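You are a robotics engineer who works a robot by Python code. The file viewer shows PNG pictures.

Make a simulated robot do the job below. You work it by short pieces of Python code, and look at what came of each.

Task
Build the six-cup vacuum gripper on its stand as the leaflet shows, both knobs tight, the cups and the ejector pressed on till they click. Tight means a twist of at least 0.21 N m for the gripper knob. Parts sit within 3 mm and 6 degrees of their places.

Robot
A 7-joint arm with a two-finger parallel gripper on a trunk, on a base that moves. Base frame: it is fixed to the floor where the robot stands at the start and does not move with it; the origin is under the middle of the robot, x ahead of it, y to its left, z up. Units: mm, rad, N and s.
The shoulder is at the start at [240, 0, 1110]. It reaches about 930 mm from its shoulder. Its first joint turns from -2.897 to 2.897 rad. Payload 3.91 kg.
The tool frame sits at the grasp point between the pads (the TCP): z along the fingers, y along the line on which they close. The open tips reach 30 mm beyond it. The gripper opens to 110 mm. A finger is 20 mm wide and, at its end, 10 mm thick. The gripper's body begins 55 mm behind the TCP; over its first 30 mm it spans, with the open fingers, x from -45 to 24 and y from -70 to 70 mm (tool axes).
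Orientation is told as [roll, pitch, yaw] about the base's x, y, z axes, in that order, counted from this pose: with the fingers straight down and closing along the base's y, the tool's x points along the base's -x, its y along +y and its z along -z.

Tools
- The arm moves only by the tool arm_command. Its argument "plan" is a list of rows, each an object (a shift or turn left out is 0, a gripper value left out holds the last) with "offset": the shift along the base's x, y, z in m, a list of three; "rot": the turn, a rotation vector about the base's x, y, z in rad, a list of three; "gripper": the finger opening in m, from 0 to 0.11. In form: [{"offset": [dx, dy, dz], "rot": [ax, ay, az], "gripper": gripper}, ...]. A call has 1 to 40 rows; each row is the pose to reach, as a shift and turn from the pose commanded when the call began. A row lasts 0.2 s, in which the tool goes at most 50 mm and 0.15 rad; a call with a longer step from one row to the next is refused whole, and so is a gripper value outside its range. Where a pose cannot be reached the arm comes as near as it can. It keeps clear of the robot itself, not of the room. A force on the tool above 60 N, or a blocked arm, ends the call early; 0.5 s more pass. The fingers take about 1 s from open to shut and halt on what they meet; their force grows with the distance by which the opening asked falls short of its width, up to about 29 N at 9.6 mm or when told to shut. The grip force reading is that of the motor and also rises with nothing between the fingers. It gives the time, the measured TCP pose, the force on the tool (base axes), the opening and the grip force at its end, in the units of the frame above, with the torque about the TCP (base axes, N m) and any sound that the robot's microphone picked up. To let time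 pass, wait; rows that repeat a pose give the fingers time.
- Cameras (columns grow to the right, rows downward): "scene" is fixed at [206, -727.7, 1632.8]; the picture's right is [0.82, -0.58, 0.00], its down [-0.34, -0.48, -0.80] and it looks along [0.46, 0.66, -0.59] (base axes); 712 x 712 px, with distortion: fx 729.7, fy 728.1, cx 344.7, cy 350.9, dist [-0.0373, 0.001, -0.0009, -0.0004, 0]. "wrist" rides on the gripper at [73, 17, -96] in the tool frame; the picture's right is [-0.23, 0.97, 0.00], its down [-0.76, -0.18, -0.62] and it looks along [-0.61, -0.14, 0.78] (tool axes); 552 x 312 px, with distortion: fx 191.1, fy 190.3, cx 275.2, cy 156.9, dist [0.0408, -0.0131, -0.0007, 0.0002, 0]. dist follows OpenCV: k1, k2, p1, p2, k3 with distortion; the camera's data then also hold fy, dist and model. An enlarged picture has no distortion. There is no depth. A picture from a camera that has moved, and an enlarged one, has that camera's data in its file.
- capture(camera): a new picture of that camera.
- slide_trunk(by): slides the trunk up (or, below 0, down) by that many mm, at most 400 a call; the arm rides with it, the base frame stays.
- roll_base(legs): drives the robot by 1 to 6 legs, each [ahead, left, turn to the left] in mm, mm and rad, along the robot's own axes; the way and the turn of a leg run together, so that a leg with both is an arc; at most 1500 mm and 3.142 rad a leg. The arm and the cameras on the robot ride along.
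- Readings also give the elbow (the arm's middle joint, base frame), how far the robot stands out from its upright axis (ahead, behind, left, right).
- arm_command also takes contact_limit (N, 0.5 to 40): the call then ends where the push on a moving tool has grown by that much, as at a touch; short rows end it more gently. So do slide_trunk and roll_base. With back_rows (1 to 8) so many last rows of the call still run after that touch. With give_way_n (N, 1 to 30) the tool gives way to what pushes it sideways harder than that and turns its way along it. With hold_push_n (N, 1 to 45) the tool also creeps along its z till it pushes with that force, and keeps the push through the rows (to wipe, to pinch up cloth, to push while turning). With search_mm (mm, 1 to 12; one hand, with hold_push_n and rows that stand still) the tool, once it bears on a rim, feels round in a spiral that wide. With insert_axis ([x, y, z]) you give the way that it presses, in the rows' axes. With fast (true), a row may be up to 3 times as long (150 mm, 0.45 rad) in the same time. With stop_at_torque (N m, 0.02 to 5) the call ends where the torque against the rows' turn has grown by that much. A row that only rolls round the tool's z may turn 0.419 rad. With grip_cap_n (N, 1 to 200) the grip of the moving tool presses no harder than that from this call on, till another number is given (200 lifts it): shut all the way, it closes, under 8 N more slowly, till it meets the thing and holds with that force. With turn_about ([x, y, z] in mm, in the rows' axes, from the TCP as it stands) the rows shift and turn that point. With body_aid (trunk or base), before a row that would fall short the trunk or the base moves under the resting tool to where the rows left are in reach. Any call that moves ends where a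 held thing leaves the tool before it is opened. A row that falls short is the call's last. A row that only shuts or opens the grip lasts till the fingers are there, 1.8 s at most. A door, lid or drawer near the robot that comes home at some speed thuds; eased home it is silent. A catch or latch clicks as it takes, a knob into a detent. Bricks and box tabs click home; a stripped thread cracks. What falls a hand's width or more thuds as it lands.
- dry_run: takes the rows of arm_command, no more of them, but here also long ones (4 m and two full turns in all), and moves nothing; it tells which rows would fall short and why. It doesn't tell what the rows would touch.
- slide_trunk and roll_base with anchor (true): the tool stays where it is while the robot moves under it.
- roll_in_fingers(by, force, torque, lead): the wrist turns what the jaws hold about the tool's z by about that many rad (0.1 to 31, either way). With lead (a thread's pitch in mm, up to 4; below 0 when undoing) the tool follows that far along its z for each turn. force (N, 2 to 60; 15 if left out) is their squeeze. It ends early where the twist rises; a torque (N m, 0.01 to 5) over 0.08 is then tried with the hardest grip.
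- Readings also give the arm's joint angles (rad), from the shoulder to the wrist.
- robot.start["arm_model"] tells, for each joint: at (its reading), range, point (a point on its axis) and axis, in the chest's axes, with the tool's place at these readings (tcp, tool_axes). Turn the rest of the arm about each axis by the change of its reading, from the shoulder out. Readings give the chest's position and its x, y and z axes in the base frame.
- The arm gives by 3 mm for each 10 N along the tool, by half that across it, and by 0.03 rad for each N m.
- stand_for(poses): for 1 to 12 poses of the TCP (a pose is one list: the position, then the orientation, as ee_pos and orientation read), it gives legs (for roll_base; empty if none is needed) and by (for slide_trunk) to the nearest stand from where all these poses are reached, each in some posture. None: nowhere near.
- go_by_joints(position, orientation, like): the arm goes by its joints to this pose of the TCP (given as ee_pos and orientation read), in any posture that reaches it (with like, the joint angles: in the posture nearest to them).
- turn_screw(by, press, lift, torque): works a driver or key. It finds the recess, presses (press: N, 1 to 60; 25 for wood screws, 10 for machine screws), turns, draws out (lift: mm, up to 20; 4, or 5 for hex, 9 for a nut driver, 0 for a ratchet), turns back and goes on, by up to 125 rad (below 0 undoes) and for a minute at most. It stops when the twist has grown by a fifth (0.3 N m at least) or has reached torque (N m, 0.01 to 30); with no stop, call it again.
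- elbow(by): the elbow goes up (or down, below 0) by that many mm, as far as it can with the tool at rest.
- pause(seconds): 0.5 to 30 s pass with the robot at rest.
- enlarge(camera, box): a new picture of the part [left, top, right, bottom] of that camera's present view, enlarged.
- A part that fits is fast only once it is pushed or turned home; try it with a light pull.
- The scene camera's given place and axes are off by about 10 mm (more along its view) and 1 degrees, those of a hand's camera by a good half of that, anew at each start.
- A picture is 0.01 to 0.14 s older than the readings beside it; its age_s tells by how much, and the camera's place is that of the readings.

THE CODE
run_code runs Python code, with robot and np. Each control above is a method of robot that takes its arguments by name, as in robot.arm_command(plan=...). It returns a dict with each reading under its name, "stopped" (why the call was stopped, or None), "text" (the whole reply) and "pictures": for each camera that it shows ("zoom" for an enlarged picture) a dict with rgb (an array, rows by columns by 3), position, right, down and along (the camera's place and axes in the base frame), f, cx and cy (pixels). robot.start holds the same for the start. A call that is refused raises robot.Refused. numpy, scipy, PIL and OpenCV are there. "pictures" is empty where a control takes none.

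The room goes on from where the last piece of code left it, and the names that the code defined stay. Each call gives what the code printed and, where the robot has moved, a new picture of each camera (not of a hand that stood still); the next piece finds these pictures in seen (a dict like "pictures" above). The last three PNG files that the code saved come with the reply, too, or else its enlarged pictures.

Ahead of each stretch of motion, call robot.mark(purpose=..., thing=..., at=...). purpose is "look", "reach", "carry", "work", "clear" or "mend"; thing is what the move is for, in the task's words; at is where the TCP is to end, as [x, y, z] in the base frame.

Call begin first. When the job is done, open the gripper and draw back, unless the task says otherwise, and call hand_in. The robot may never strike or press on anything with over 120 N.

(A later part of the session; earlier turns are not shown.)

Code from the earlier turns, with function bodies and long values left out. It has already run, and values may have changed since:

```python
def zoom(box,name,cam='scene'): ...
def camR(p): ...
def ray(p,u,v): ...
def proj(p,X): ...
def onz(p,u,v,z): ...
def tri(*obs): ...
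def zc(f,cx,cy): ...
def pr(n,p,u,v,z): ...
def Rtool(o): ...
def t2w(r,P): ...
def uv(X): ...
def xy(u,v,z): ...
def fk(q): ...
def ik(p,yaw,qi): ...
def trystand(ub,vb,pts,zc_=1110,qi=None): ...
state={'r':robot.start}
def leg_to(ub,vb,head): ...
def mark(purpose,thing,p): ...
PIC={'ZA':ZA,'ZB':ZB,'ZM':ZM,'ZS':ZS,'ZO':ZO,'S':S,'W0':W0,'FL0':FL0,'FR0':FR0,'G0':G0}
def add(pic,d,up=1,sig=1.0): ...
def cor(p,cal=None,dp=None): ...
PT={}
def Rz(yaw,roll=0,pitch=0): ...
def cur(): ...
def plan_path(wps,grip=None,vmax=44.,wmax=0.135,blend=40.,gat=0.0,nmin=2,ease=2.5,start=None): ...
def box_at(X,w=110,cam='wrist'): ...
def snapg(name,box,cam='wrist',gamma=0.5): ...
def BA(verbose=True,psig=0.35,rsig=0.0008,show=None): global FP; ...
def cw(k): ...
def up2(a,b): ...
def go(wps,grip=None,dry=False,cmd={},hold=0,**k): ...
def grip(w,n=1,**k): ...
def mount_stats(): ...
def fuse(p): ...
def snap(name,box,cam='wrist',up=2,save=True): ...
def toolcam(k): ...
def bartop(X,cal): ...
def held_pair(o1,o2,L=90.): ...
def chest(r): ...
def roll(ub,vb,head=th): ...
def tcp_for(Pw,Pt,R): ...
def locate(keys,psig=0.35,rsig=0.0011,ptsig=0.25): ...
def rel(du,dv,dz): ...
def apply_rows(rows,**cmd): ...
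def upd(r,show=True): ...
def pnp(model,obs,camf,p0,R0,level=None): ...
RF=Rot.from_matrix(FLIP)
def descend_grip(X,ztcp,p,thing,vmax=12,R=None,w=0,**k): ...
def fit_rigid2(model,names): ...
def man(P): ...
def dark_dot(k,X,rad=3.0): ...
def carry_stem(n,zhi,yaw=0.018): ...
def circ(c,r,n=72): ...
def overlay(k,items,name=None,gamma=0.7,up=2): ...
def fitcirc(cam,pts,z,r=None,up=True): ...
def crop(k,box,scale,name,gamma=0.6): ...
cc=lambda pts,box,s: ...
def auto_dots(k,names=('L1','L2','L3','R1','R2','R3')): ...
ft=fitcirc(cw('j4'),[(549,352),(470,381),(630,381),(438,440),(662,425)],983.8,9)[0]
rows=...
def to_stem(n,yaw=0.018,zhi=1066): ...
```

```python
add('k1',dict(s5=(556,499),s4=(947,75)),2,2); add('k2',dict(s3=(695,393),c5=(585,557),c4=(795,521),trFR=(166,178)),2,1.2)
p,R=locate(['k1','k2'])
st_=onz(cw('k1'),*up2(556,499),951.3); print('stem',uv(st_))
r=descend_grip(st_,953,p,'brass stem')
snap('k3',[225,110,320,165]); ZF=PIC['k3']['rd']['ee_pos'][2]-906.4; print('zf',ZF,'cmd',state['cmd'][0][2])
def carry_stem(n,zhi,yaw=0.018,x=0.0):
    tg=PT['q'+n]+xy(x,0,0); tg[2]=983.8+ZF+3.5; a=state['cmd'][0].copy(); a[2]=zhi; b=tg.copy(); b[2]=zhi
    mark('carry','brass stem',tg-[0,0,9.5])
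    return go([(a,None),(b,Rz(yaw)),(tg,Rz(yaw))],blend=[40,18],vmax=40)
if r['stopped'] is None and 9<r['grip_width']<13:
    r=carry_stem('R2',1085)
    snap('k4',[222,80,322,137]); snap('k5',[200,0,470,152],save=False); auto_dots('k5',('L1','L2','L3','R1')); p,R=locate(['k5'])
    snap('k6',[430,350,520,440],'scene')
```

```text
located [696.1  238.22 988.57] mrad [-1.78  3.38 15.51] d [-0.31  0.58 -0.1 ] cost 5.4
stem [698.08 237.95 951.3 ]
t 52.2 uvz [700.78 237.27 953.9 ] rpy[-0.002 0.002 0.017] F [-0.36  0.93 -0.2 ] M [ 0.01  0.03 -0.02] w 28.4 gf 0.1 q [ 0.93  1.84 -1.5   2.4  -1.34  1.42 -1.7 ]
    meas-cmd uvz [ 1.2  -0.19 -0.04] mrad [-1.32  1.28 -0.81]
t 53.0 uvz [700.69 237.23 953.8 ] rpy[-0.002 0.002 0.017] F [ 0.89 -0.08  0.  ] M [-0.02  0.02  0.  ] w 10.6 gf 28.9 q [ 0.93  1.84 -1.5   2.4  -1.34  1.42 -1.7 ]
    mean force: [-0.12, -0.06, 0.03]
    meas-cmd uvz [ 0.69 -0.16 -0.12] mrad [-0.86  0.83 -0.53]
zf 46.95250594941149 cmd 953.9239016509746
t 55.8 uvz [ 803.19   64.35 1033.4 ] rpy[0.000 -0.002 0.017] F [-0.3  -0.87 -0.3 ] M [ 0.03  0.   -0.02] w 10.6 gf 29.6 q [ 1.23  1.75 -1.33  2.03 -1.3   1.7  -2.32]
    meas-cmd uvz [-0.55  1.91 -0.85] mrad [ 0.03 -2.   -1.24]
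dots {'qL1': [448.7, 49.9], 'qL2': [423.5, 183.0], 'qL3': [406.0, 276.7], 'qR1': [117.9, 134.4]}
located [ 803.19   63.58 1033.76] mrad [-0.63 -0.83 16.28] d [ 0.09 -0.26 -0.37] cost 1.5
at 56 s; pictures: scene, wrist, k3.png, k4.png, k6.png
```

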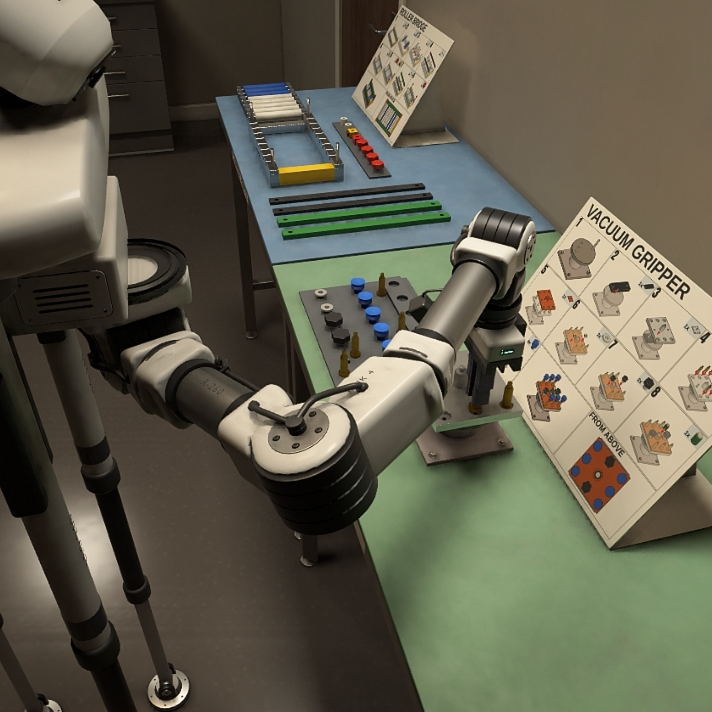

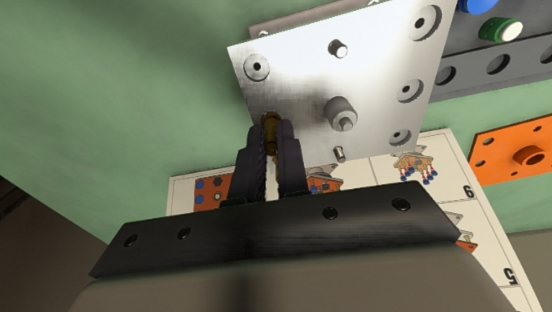

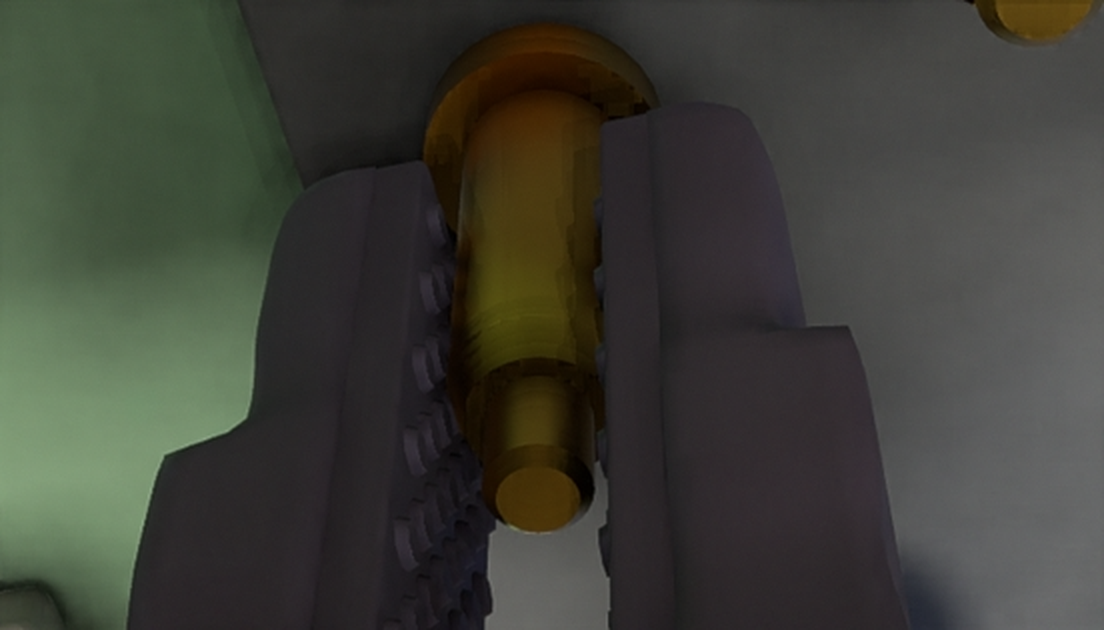

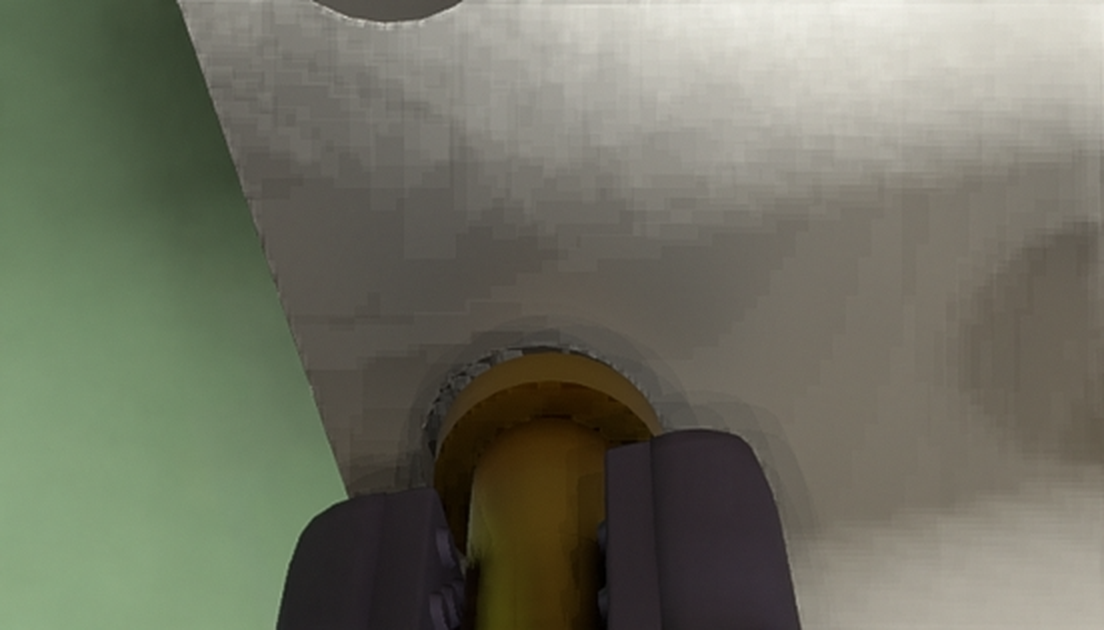

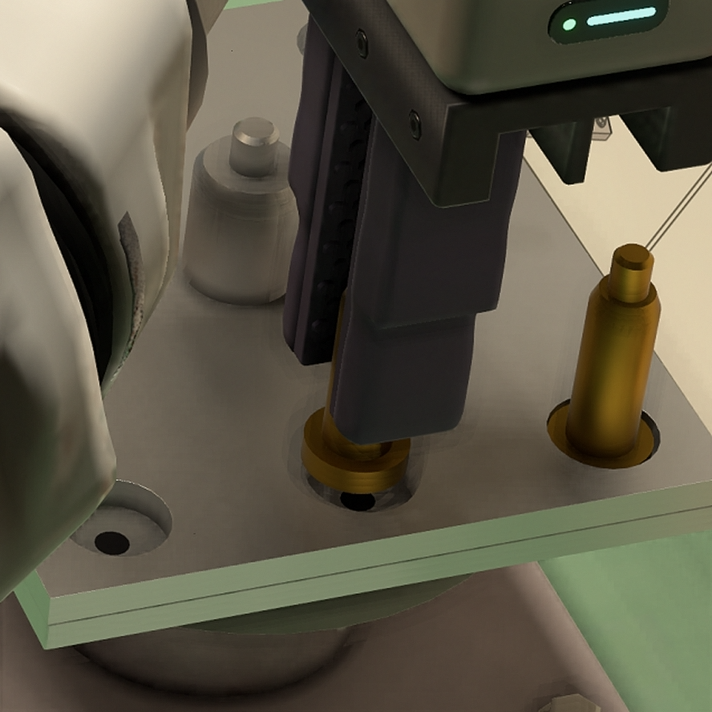

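```python
def foot_offset(k,pts,n,p,R):
    ft,e=fitcirc(toolcam(k),pts,ZF,9); F=p+(R*RF).apply([ft[0],ft[1],ZF]); d=uv(PT['q'+n])-uv(F)
    print('foot tool',ft[:2],'e %.2f'%e,'foot z %.1f'%F[2],'need',d[:2]); return d,F
def insert_stem(d,F):
    h=F[2]-983.8; dz=-(h+7.3)
    st=[(d[0],d[1],0),(d[0],d[1],-h*0.5)]+[(d[0],d[1],z) for z in np.linspace(-h-1,dz,4)]
    return apply_rows([{'offset':list(map(float,xy(*x)/1000))} for x in st],contact_limit=3)
d,F=foot_offset('k4',[(549,352),(470,382),(629,381),(438,440),(660,425)],'R2',p,R)
r=insert_stem(d,F); print('foot z now',r['ee_pos'][2]-ZF)
snap('k7',[222,80,322,137]); snap('k8',[430,350,520,440],'scene')
```

```text
foot tool [ 0.67 -0.05] e 0.08 foot z 986.8 need [ 1.18 -1.05]
t 57.8 uvz [ 804.52   61.76 1025.3 ] rpy[0.000 -0.002 0.017] F [ 0.83 -0.75  1.  ] M [0.   0.02 0.  ] w 10.6 gf 28.9 q [ 1.23  1.74 -1.34  2.03 -1.31  1.69 -2.32]
    stopped in row 6: the force on the tool changed by as much as was asked; the commanded pose now lies on the row's line, as far along as the tool got
    cmd on line; meas-cmd [-0.2  -0.29  0.  ]
foot z now 978.3474940505885
at 58 s; pictures: scene, wrist, k7.png, k8.png
```

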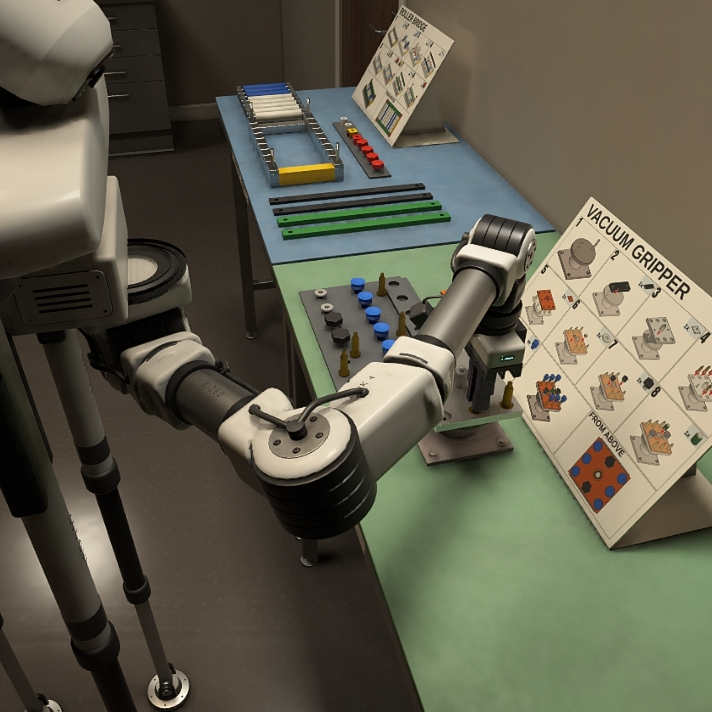

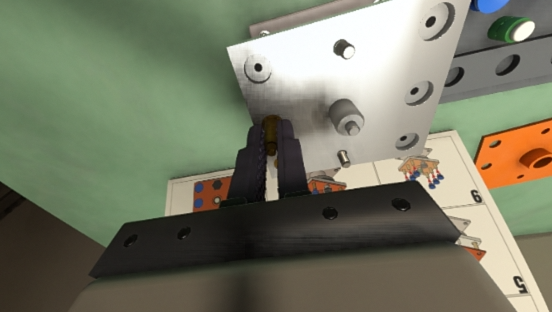

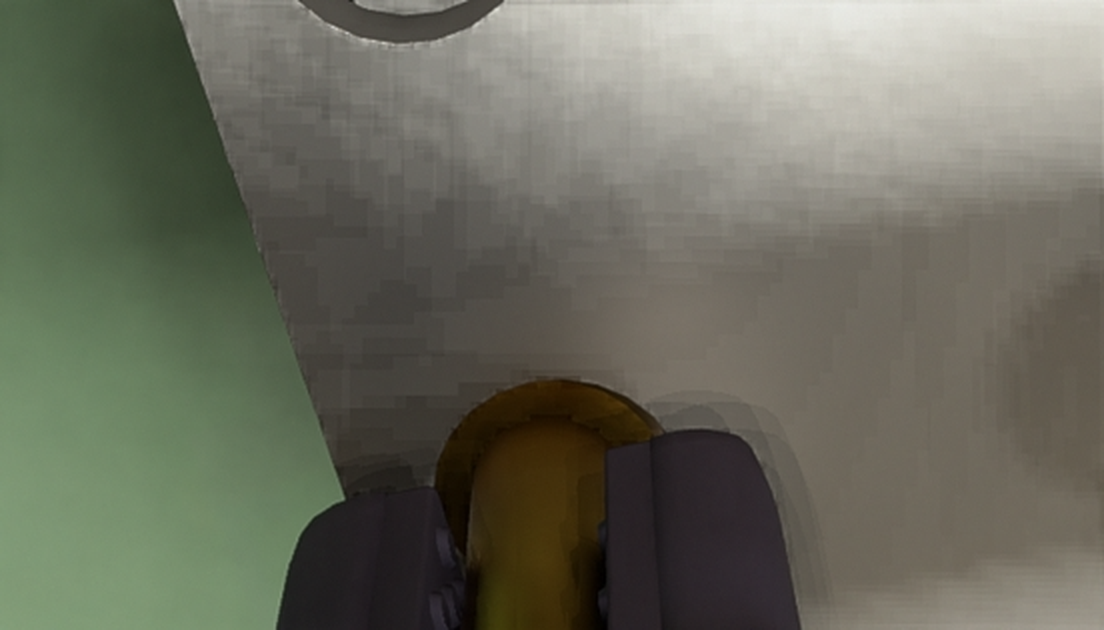

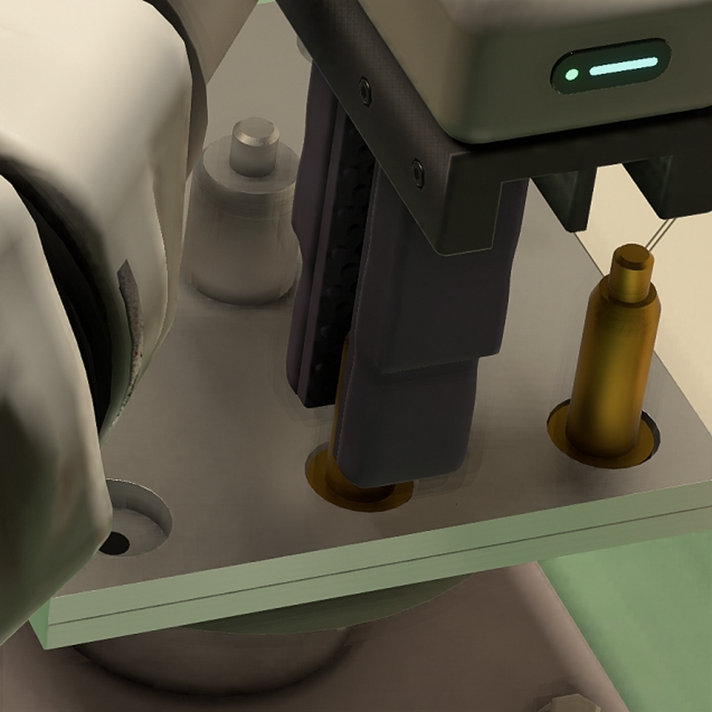

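```python
r=to_stem('s4')
snap('l1',[222,85,322,142]); snap('l2',[200,20,470,172])
```

```text
t 58.5 uvz [ 804.52   61.76 1025.3 ] rpy[0.000 -0.002 0.017] F [-0.26 -0.42  0.  ] M [ 0.02  0.04 -0.01] w 28.4 gf 0.0 q [ 1.23  1.74 -1.34  2.03 -1.31  1.69 -2.32]
    mean force: [0.3, 0.19, 0.55]
    meas-cmd uvz [-0.2  -0.29  0.  ] mrad [ 0.02 -1.3  -0.81]
t 61.1 uvz [671.67 269.82 989.1 ] rpy[0.000 -0.002 0.017] F [ 0.54 -0.    0.  ] M [-0.01 -0.04  0.  ] w 28.4 gf 0.0 q [ 0.84  1.85 -1.37  2.42 -1.24  1.49 -1.57]
    meas-cmd uvz [-0.37 -0.43 -0.9 ] mrad [ 0.03 -2.   -1.24]
at 61 s; pictures: scene, wrist, l1.png, l2.png
```

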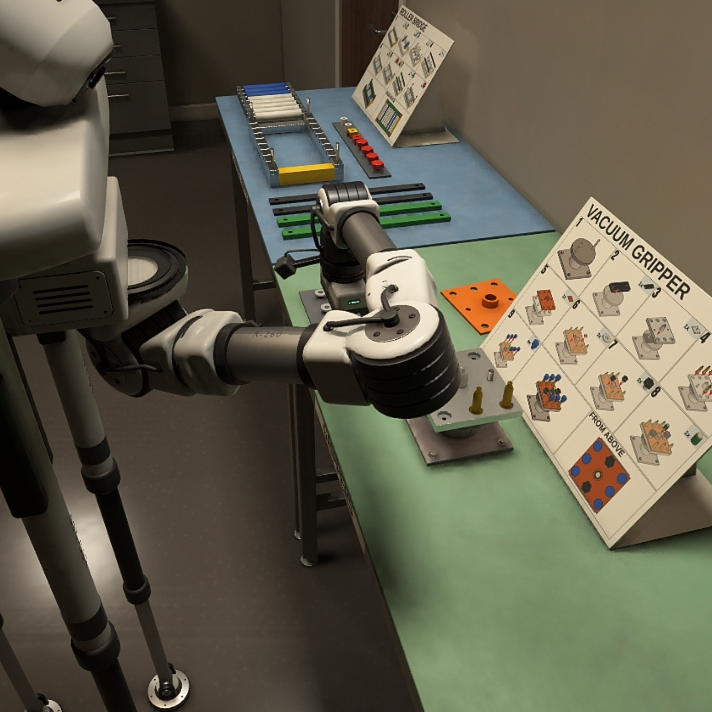

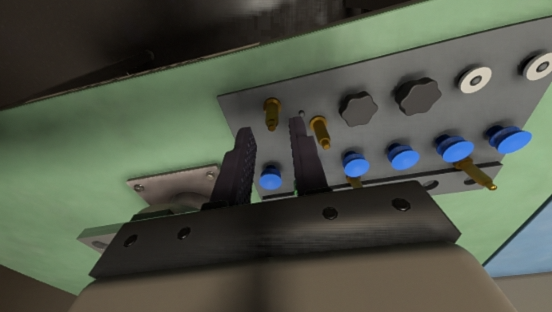

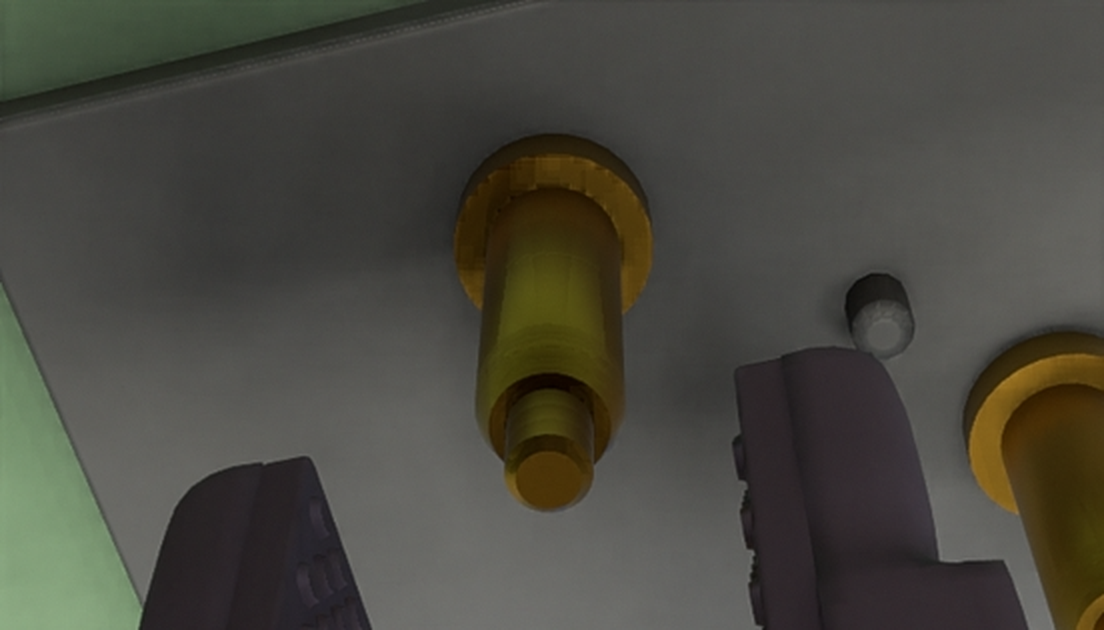

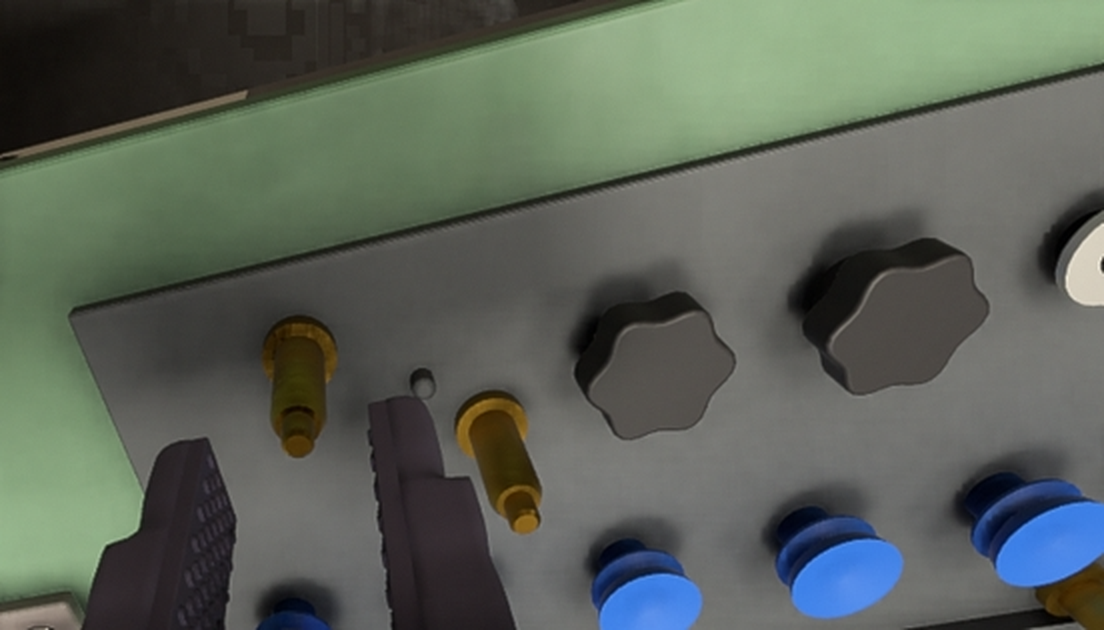

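```python
def pick_stem(k,tip,n,zhi,pre,sbox,yawp=None):
    global ZF,p,R
    p=PIC[k]['rd']['ee_pos']; st_=onz(cw(k),*up2(*tip),951.3); print('stem',uv(st_))
    r=descend_grip(st_,953,p,'brass stem')
    snap(pre+'3',[225,110,320,165]); ZF=(PIC[pre+'3']['rd']['ee_pos'][2]*2+state['cmd'][0][2])/3-906.5; print('zf',ZF,'cmd',state['cmd'][0][2])
    if r['stopped'] is None and 9<r['grip_width']<13:
        r=carry_stem(n,zhi,x=0.6)
        snap(pre+'4',[222,80,322,137])
        bx=[200,0,470,152] if n[0]=='R' else [60,0,330,152]
        if n[1]=='1': bx=[bx[0],50,bx[2],202]
        snap(pre+'5',bx); auto_dots(pre+'5',[m for m in FREE if m!=n]); p,R=locate([pre+'5'])
FREE=['L1','L2','L3','R1']
pick_stem('l1',(548,481),'R1',1068,'l',None)
```

```text
stem [672.71 269.47 951.3 ]
t 63.0 uvz [672.93 271.27 953.5 ] rpy[0.002 -0.002 0.019] F [-0.34 -0.24 -0.4 ] M [-0.04  0.03  0.  ] w 28.4 gf 0.0 q [ 0.83  1.81 -1.48  2.44 -1.35  1.44 -1.55]
    meas-cmd uvz [0.11 1.75 0.04] mrad [ 2.02 -1.26  1.19]
t 63.8 uvz [672.93 271.27 953.5 ] rpy[0.002 -0.002 0.019] F [-0.07  0.19 -0.2 ] M [-0.01 -0.01 -0.01] w 10.5 gf 28.9 q [ 0.83  1.81 -1.48  2.44 -1.35  1.44 -1.55]
    mean force: [0.05, 0.42, 0.08]
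    meas-cmd uvz [0.07 1.13 0.02] mrad [ 1.32 -0.82  0.78]
zf 46.696487470871375 cmd 953.4752007931212
t 66.5 uvz [ 761.29   60.04 1034.2 ] rpy[0.002 -0.002 0.019] F [ 0.46 -0.9  -0.7 ] M [-0.01 -0.   -0.02] w 10.5 gf 29.4 q [ 1.34  1.79 -1.3   2.16 -1.24  1.67 -2.29]
    meas-cmd uvz [ 1.45 -1.38  0.2 ] mrad [ 2.04 -1.96  0.76]
dots {'qL1': [427.3, 77.4], 'qL2': [409.0, 171.6], 'qL3': [395.3, 241.6]}
located [ 759.9    61.09 1033.68] mrad [ 1.61 -1.54 17.44] d [0.01 0.06 0.05] cost 0.1
at 67 s; pictures: scene, wrist, l3.png, l4.png, l5.png
```

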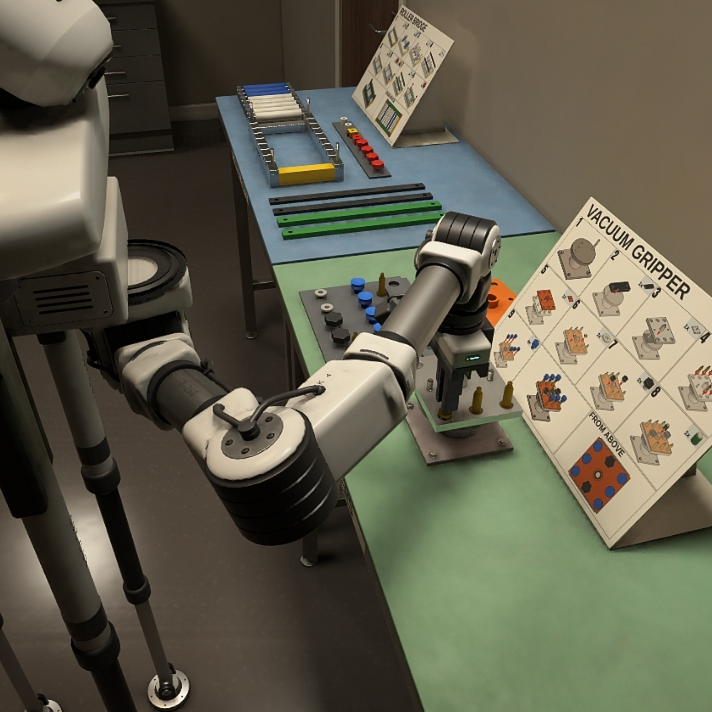

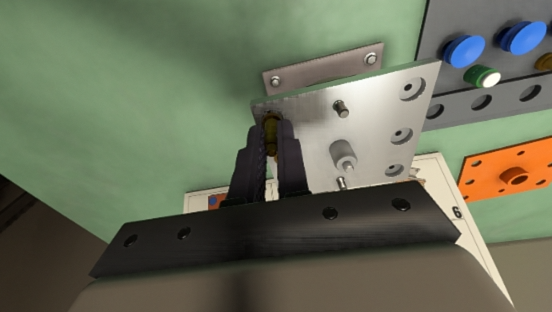

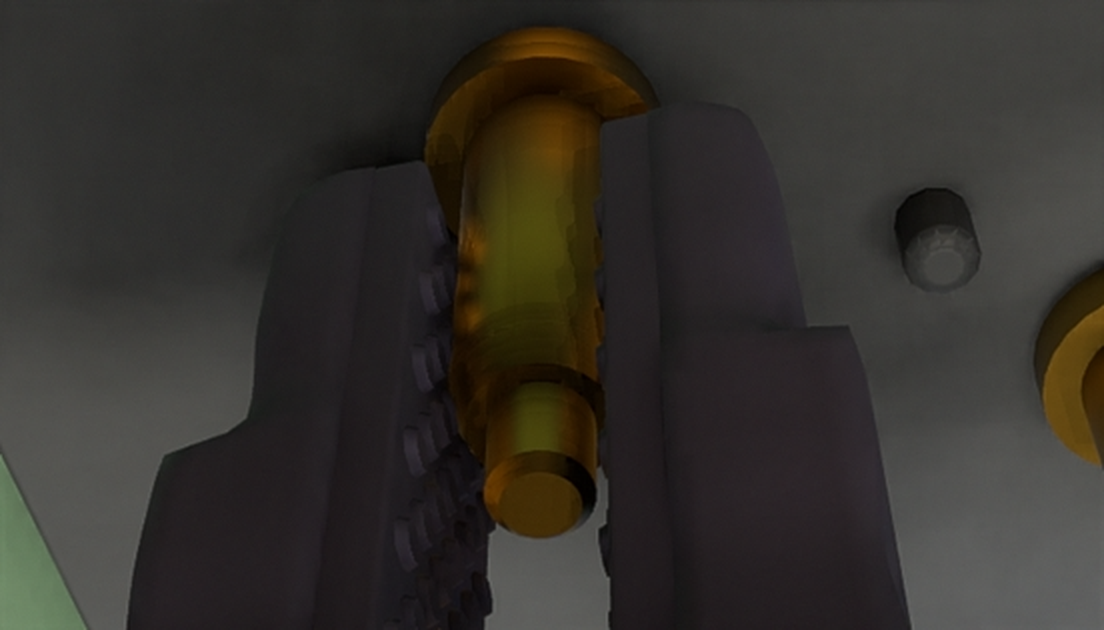

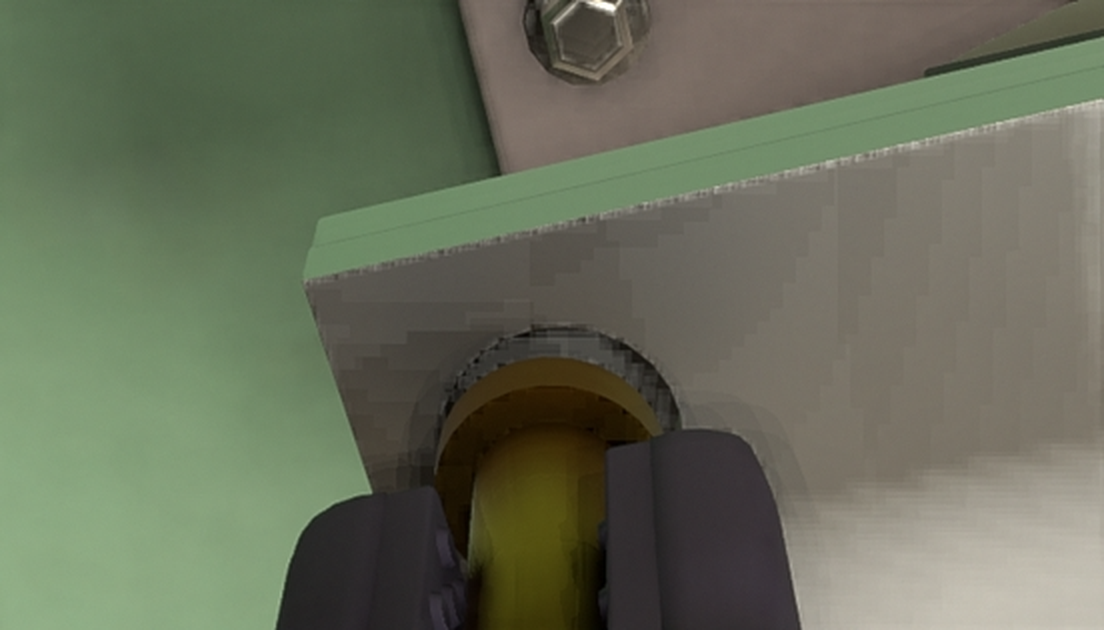

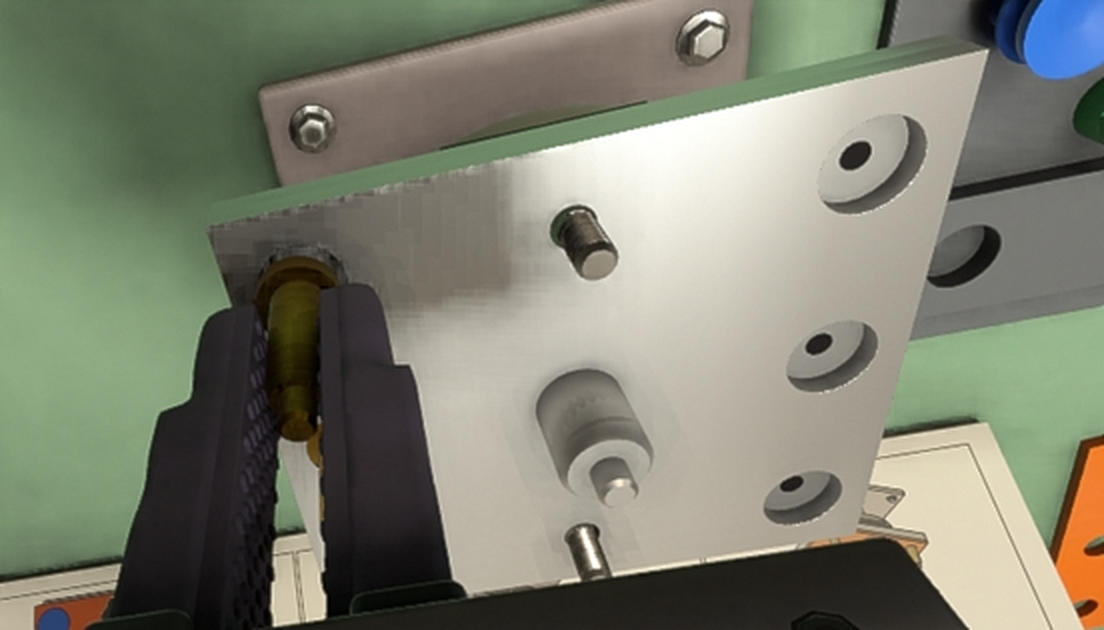

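```python
def rim_check(k,pts,n): print('rim - map',(uv([*fitcirc(cw(k),pts,983.8,9.5)[0][:2],0])-uv(PT['q'+n]))[:2])
rim_check('l4',[(560,325),(683,425),(441,418),(470,366),(640,352)],'R1')
d,F=foot_offset('l4',[(549,357),(470,387),(630,386),(439,445),(660,430)],'R1',p,R)
r=insert_stem(d,F); print('foot z now',r['ee_pos'][2]-ZF)
snap('l7',[222,80,322,137]); snap('l8',[410,350,520,460],'scene')
```

```text
rim - map [-0.1   0.59]
foot tool [ 0.39 -0.07] e 0.12 foot z 987.0 need [-0.34  0.33]
t 68.5 uvz [ 759.44   60.39 1026.7 ] rpy[0.002 -0.002 0.019] F [-0.25  0.65  1.9 ] M [-0.05 -0.05  0.  ] w 10.5 gf 28.7 q [ 1.34  1.78 -1.32  2.17 -1.26  1.66 -2.29]
    stopped in row 6: the force on the tool changed by as much as was asked; the commanded pose now lies on the row's line, as far along as the tool got
    cmd on line; meas-cmd [-0.58 -0.88  0.  ]
foot z now 980.0035125291287
at 68 s; pictures: scene, wrist, l7.png, l8.png
```

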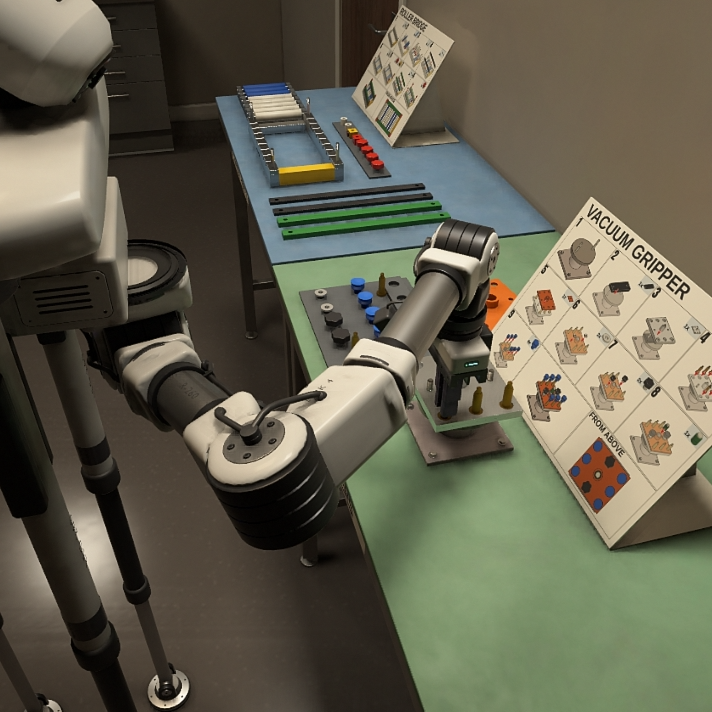

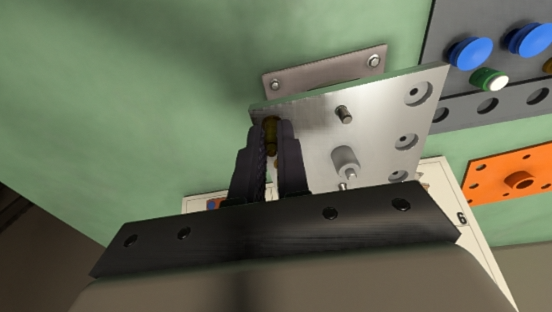

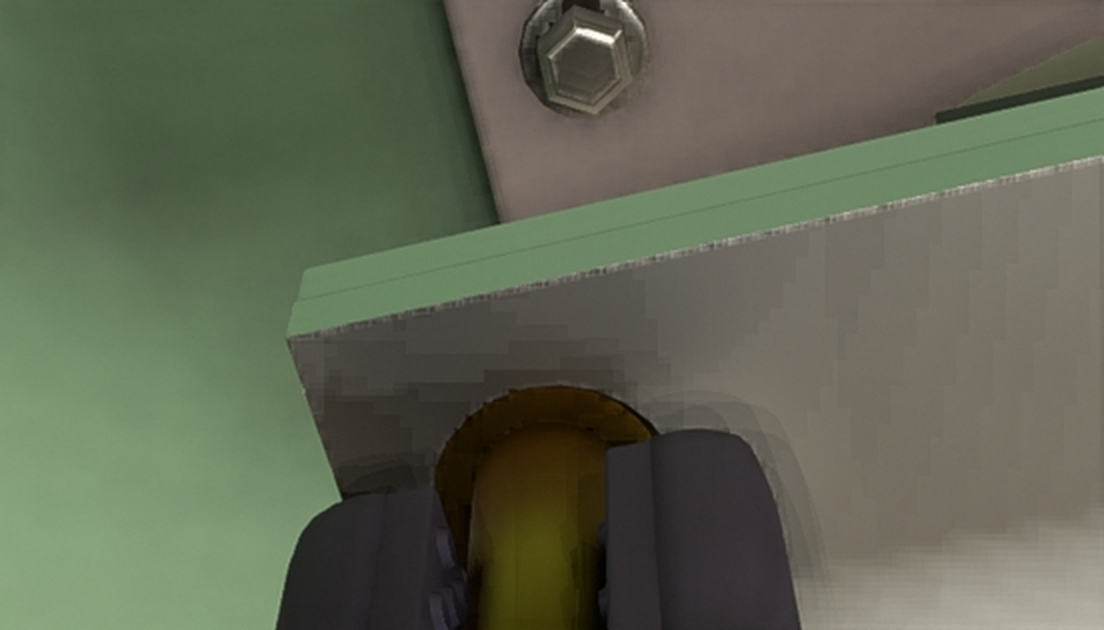

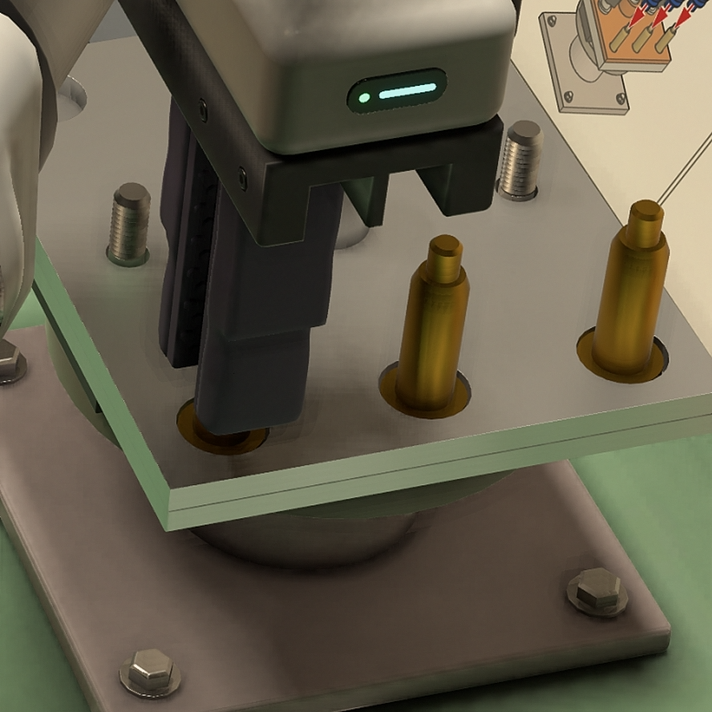

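```python
FREE=['L1','L2','L3']
r=to_stem('s3',yaw=-0.7)
snap('m1',[222,85,322,142]); snap('m2',[160,20,430,172])
```

```text
t 69.2 uvz [ 759.44   60.39 1026.7 ] rpy[0.000 -0.002 0.019] F [-0.04  0.09 -0.8 ] M [ 0.02 -0.02  0.01] w 28.5 gf 0.0 q [ 1.34  1.78 -1.32  2.17 -1.26  1.66 -2.29]
    mean force: [-0.1, 0.14, 0.37]
    meas-cmd uvz [-0.58 -0.88  0.  ] mrad [-0.68 -1.31  0.49]
t 71.8 uvz [698.11 314.04 989.6 ] rpy[0.001 -0.001 -0.699] F [-0.06  1.26  0.1 ] M [0.05 0.02 0.02] w 28.5 gf 0.0 q [ 0.68  1.85 -1.43  2.28 -1.26  1.49 -0.83]
    meas-cmd uvz [-2.82 -0.11 -0.4 ] mrad [ 0.12 -1.41  0.76]
at 72 s; pictures: scene, wrist, m1.png, m2.png
```

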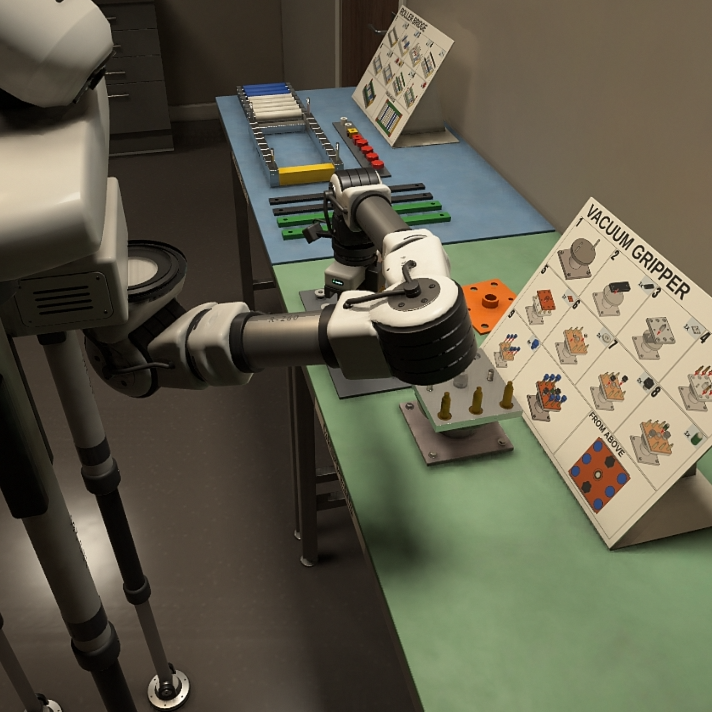

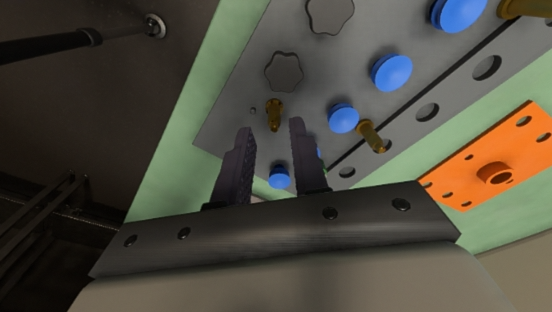

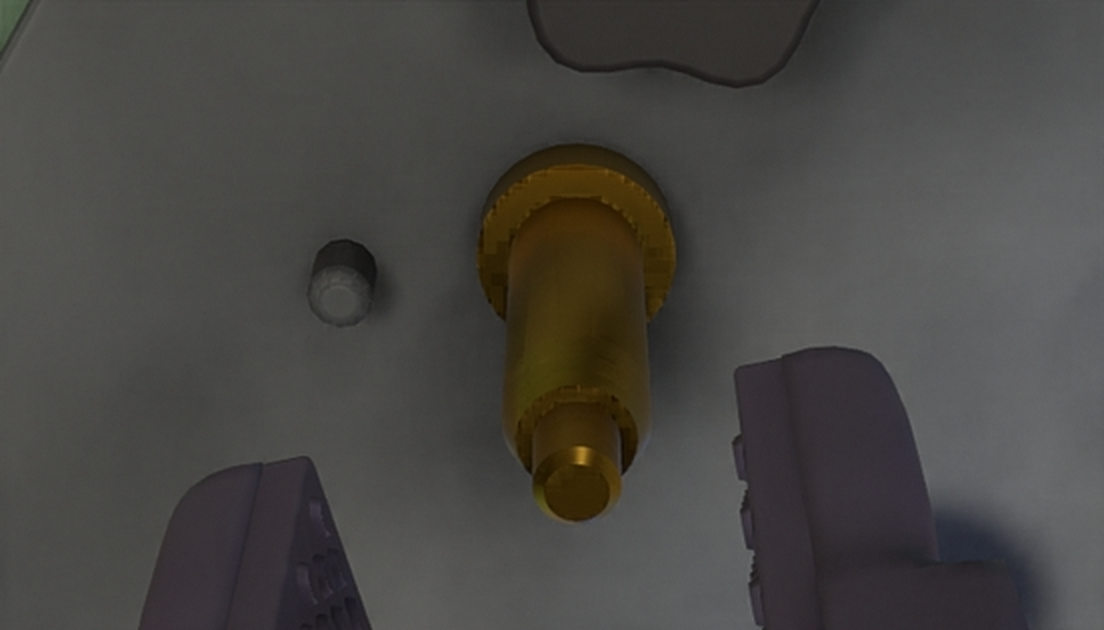

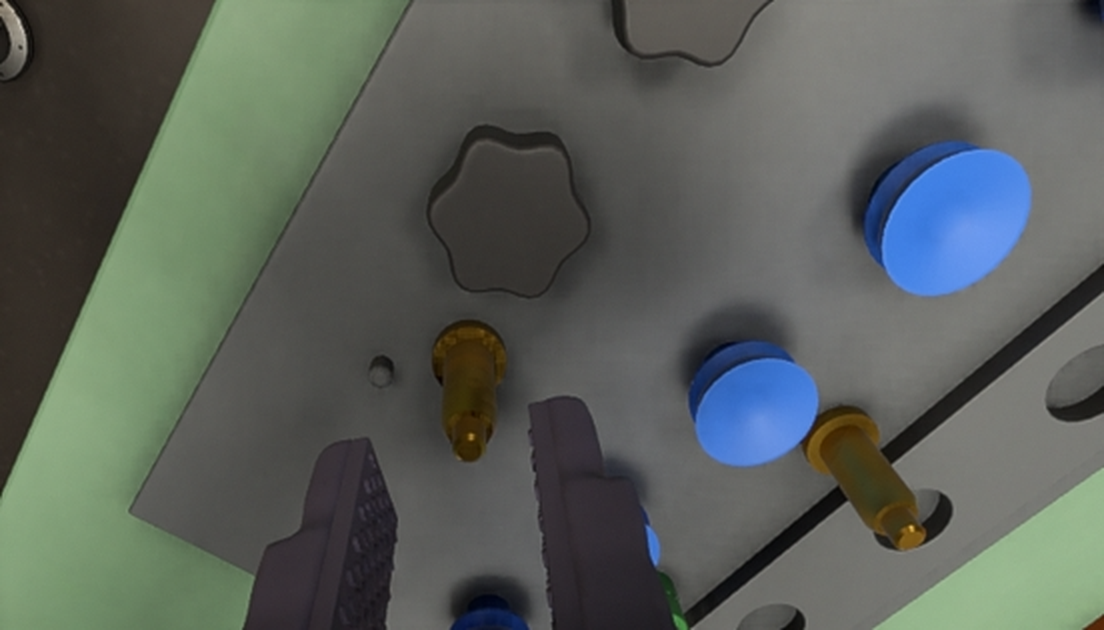

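```python
add('m2',dict(s2=(910,538)),2,1.2)
pick_stem('m1',(578,491),'L3',1054,'m',None)
```

```text
stem [700.62 313.87 951.3 ]
t 73.8 uvz [701.02 313.46 952.8 ] rpy[0.001 -0.001 -0.702] F [ 0.41  0.05 -0.6 ] M [ 0.   -0.01 -0.02] w 28.5 gf 0.0 q [ 0.67  1.82 -1.52  2.29 -1.36  1.44 -0.82]
    meas-cmd uvz [-1.41 -0.57 -1.28] mrad [ 0.08 -0.92 -2.51]
t 74.5 uvz [700.99 313.55 952.8 ] rpy[0.001 -0.001 -0.702] F [-0.55  0.32 -0.5 ] M [0.   0.02 0.02] w 10.9 gf 28.9 q [ 0.67  1.82 -1.52  2.29 -1.36  1.44 -0.82]
    mean force: [0.13, 0.2, 0.03]
    meas-cmd uvz [-0.95 -0.28 -0.83] mrad [ 0.05 -0.6  -1.63]
zf 46.275089707268876 cmd 953.6343513541024
t 77.1 uvz [ 845.53  175.42 1032.4 ] rpy[0.002 -0.002 0.020] F [-0.   -0.54 -0.9 ] M [-0.    0.01  0.02] w 10.8 gf 29.2 q [ 0.9   1.74 -1.35  1.9  -1.34  1.72 -2.13]
    meas-cmd uvz [-0.71 -0.01 -1.18] mrad [ 2.04 -1.96  1.76]
dots {'qL2': [401.3, 129.8]}
located [ 846.75  175.57 1032.08] mrad [ 1.97 -1.05 20.11] d [ 0.05 -0.18  0.04] cost 0.2
at 77 s; pictures: scene, wrist, m3.png, m4.png, m5.png
```

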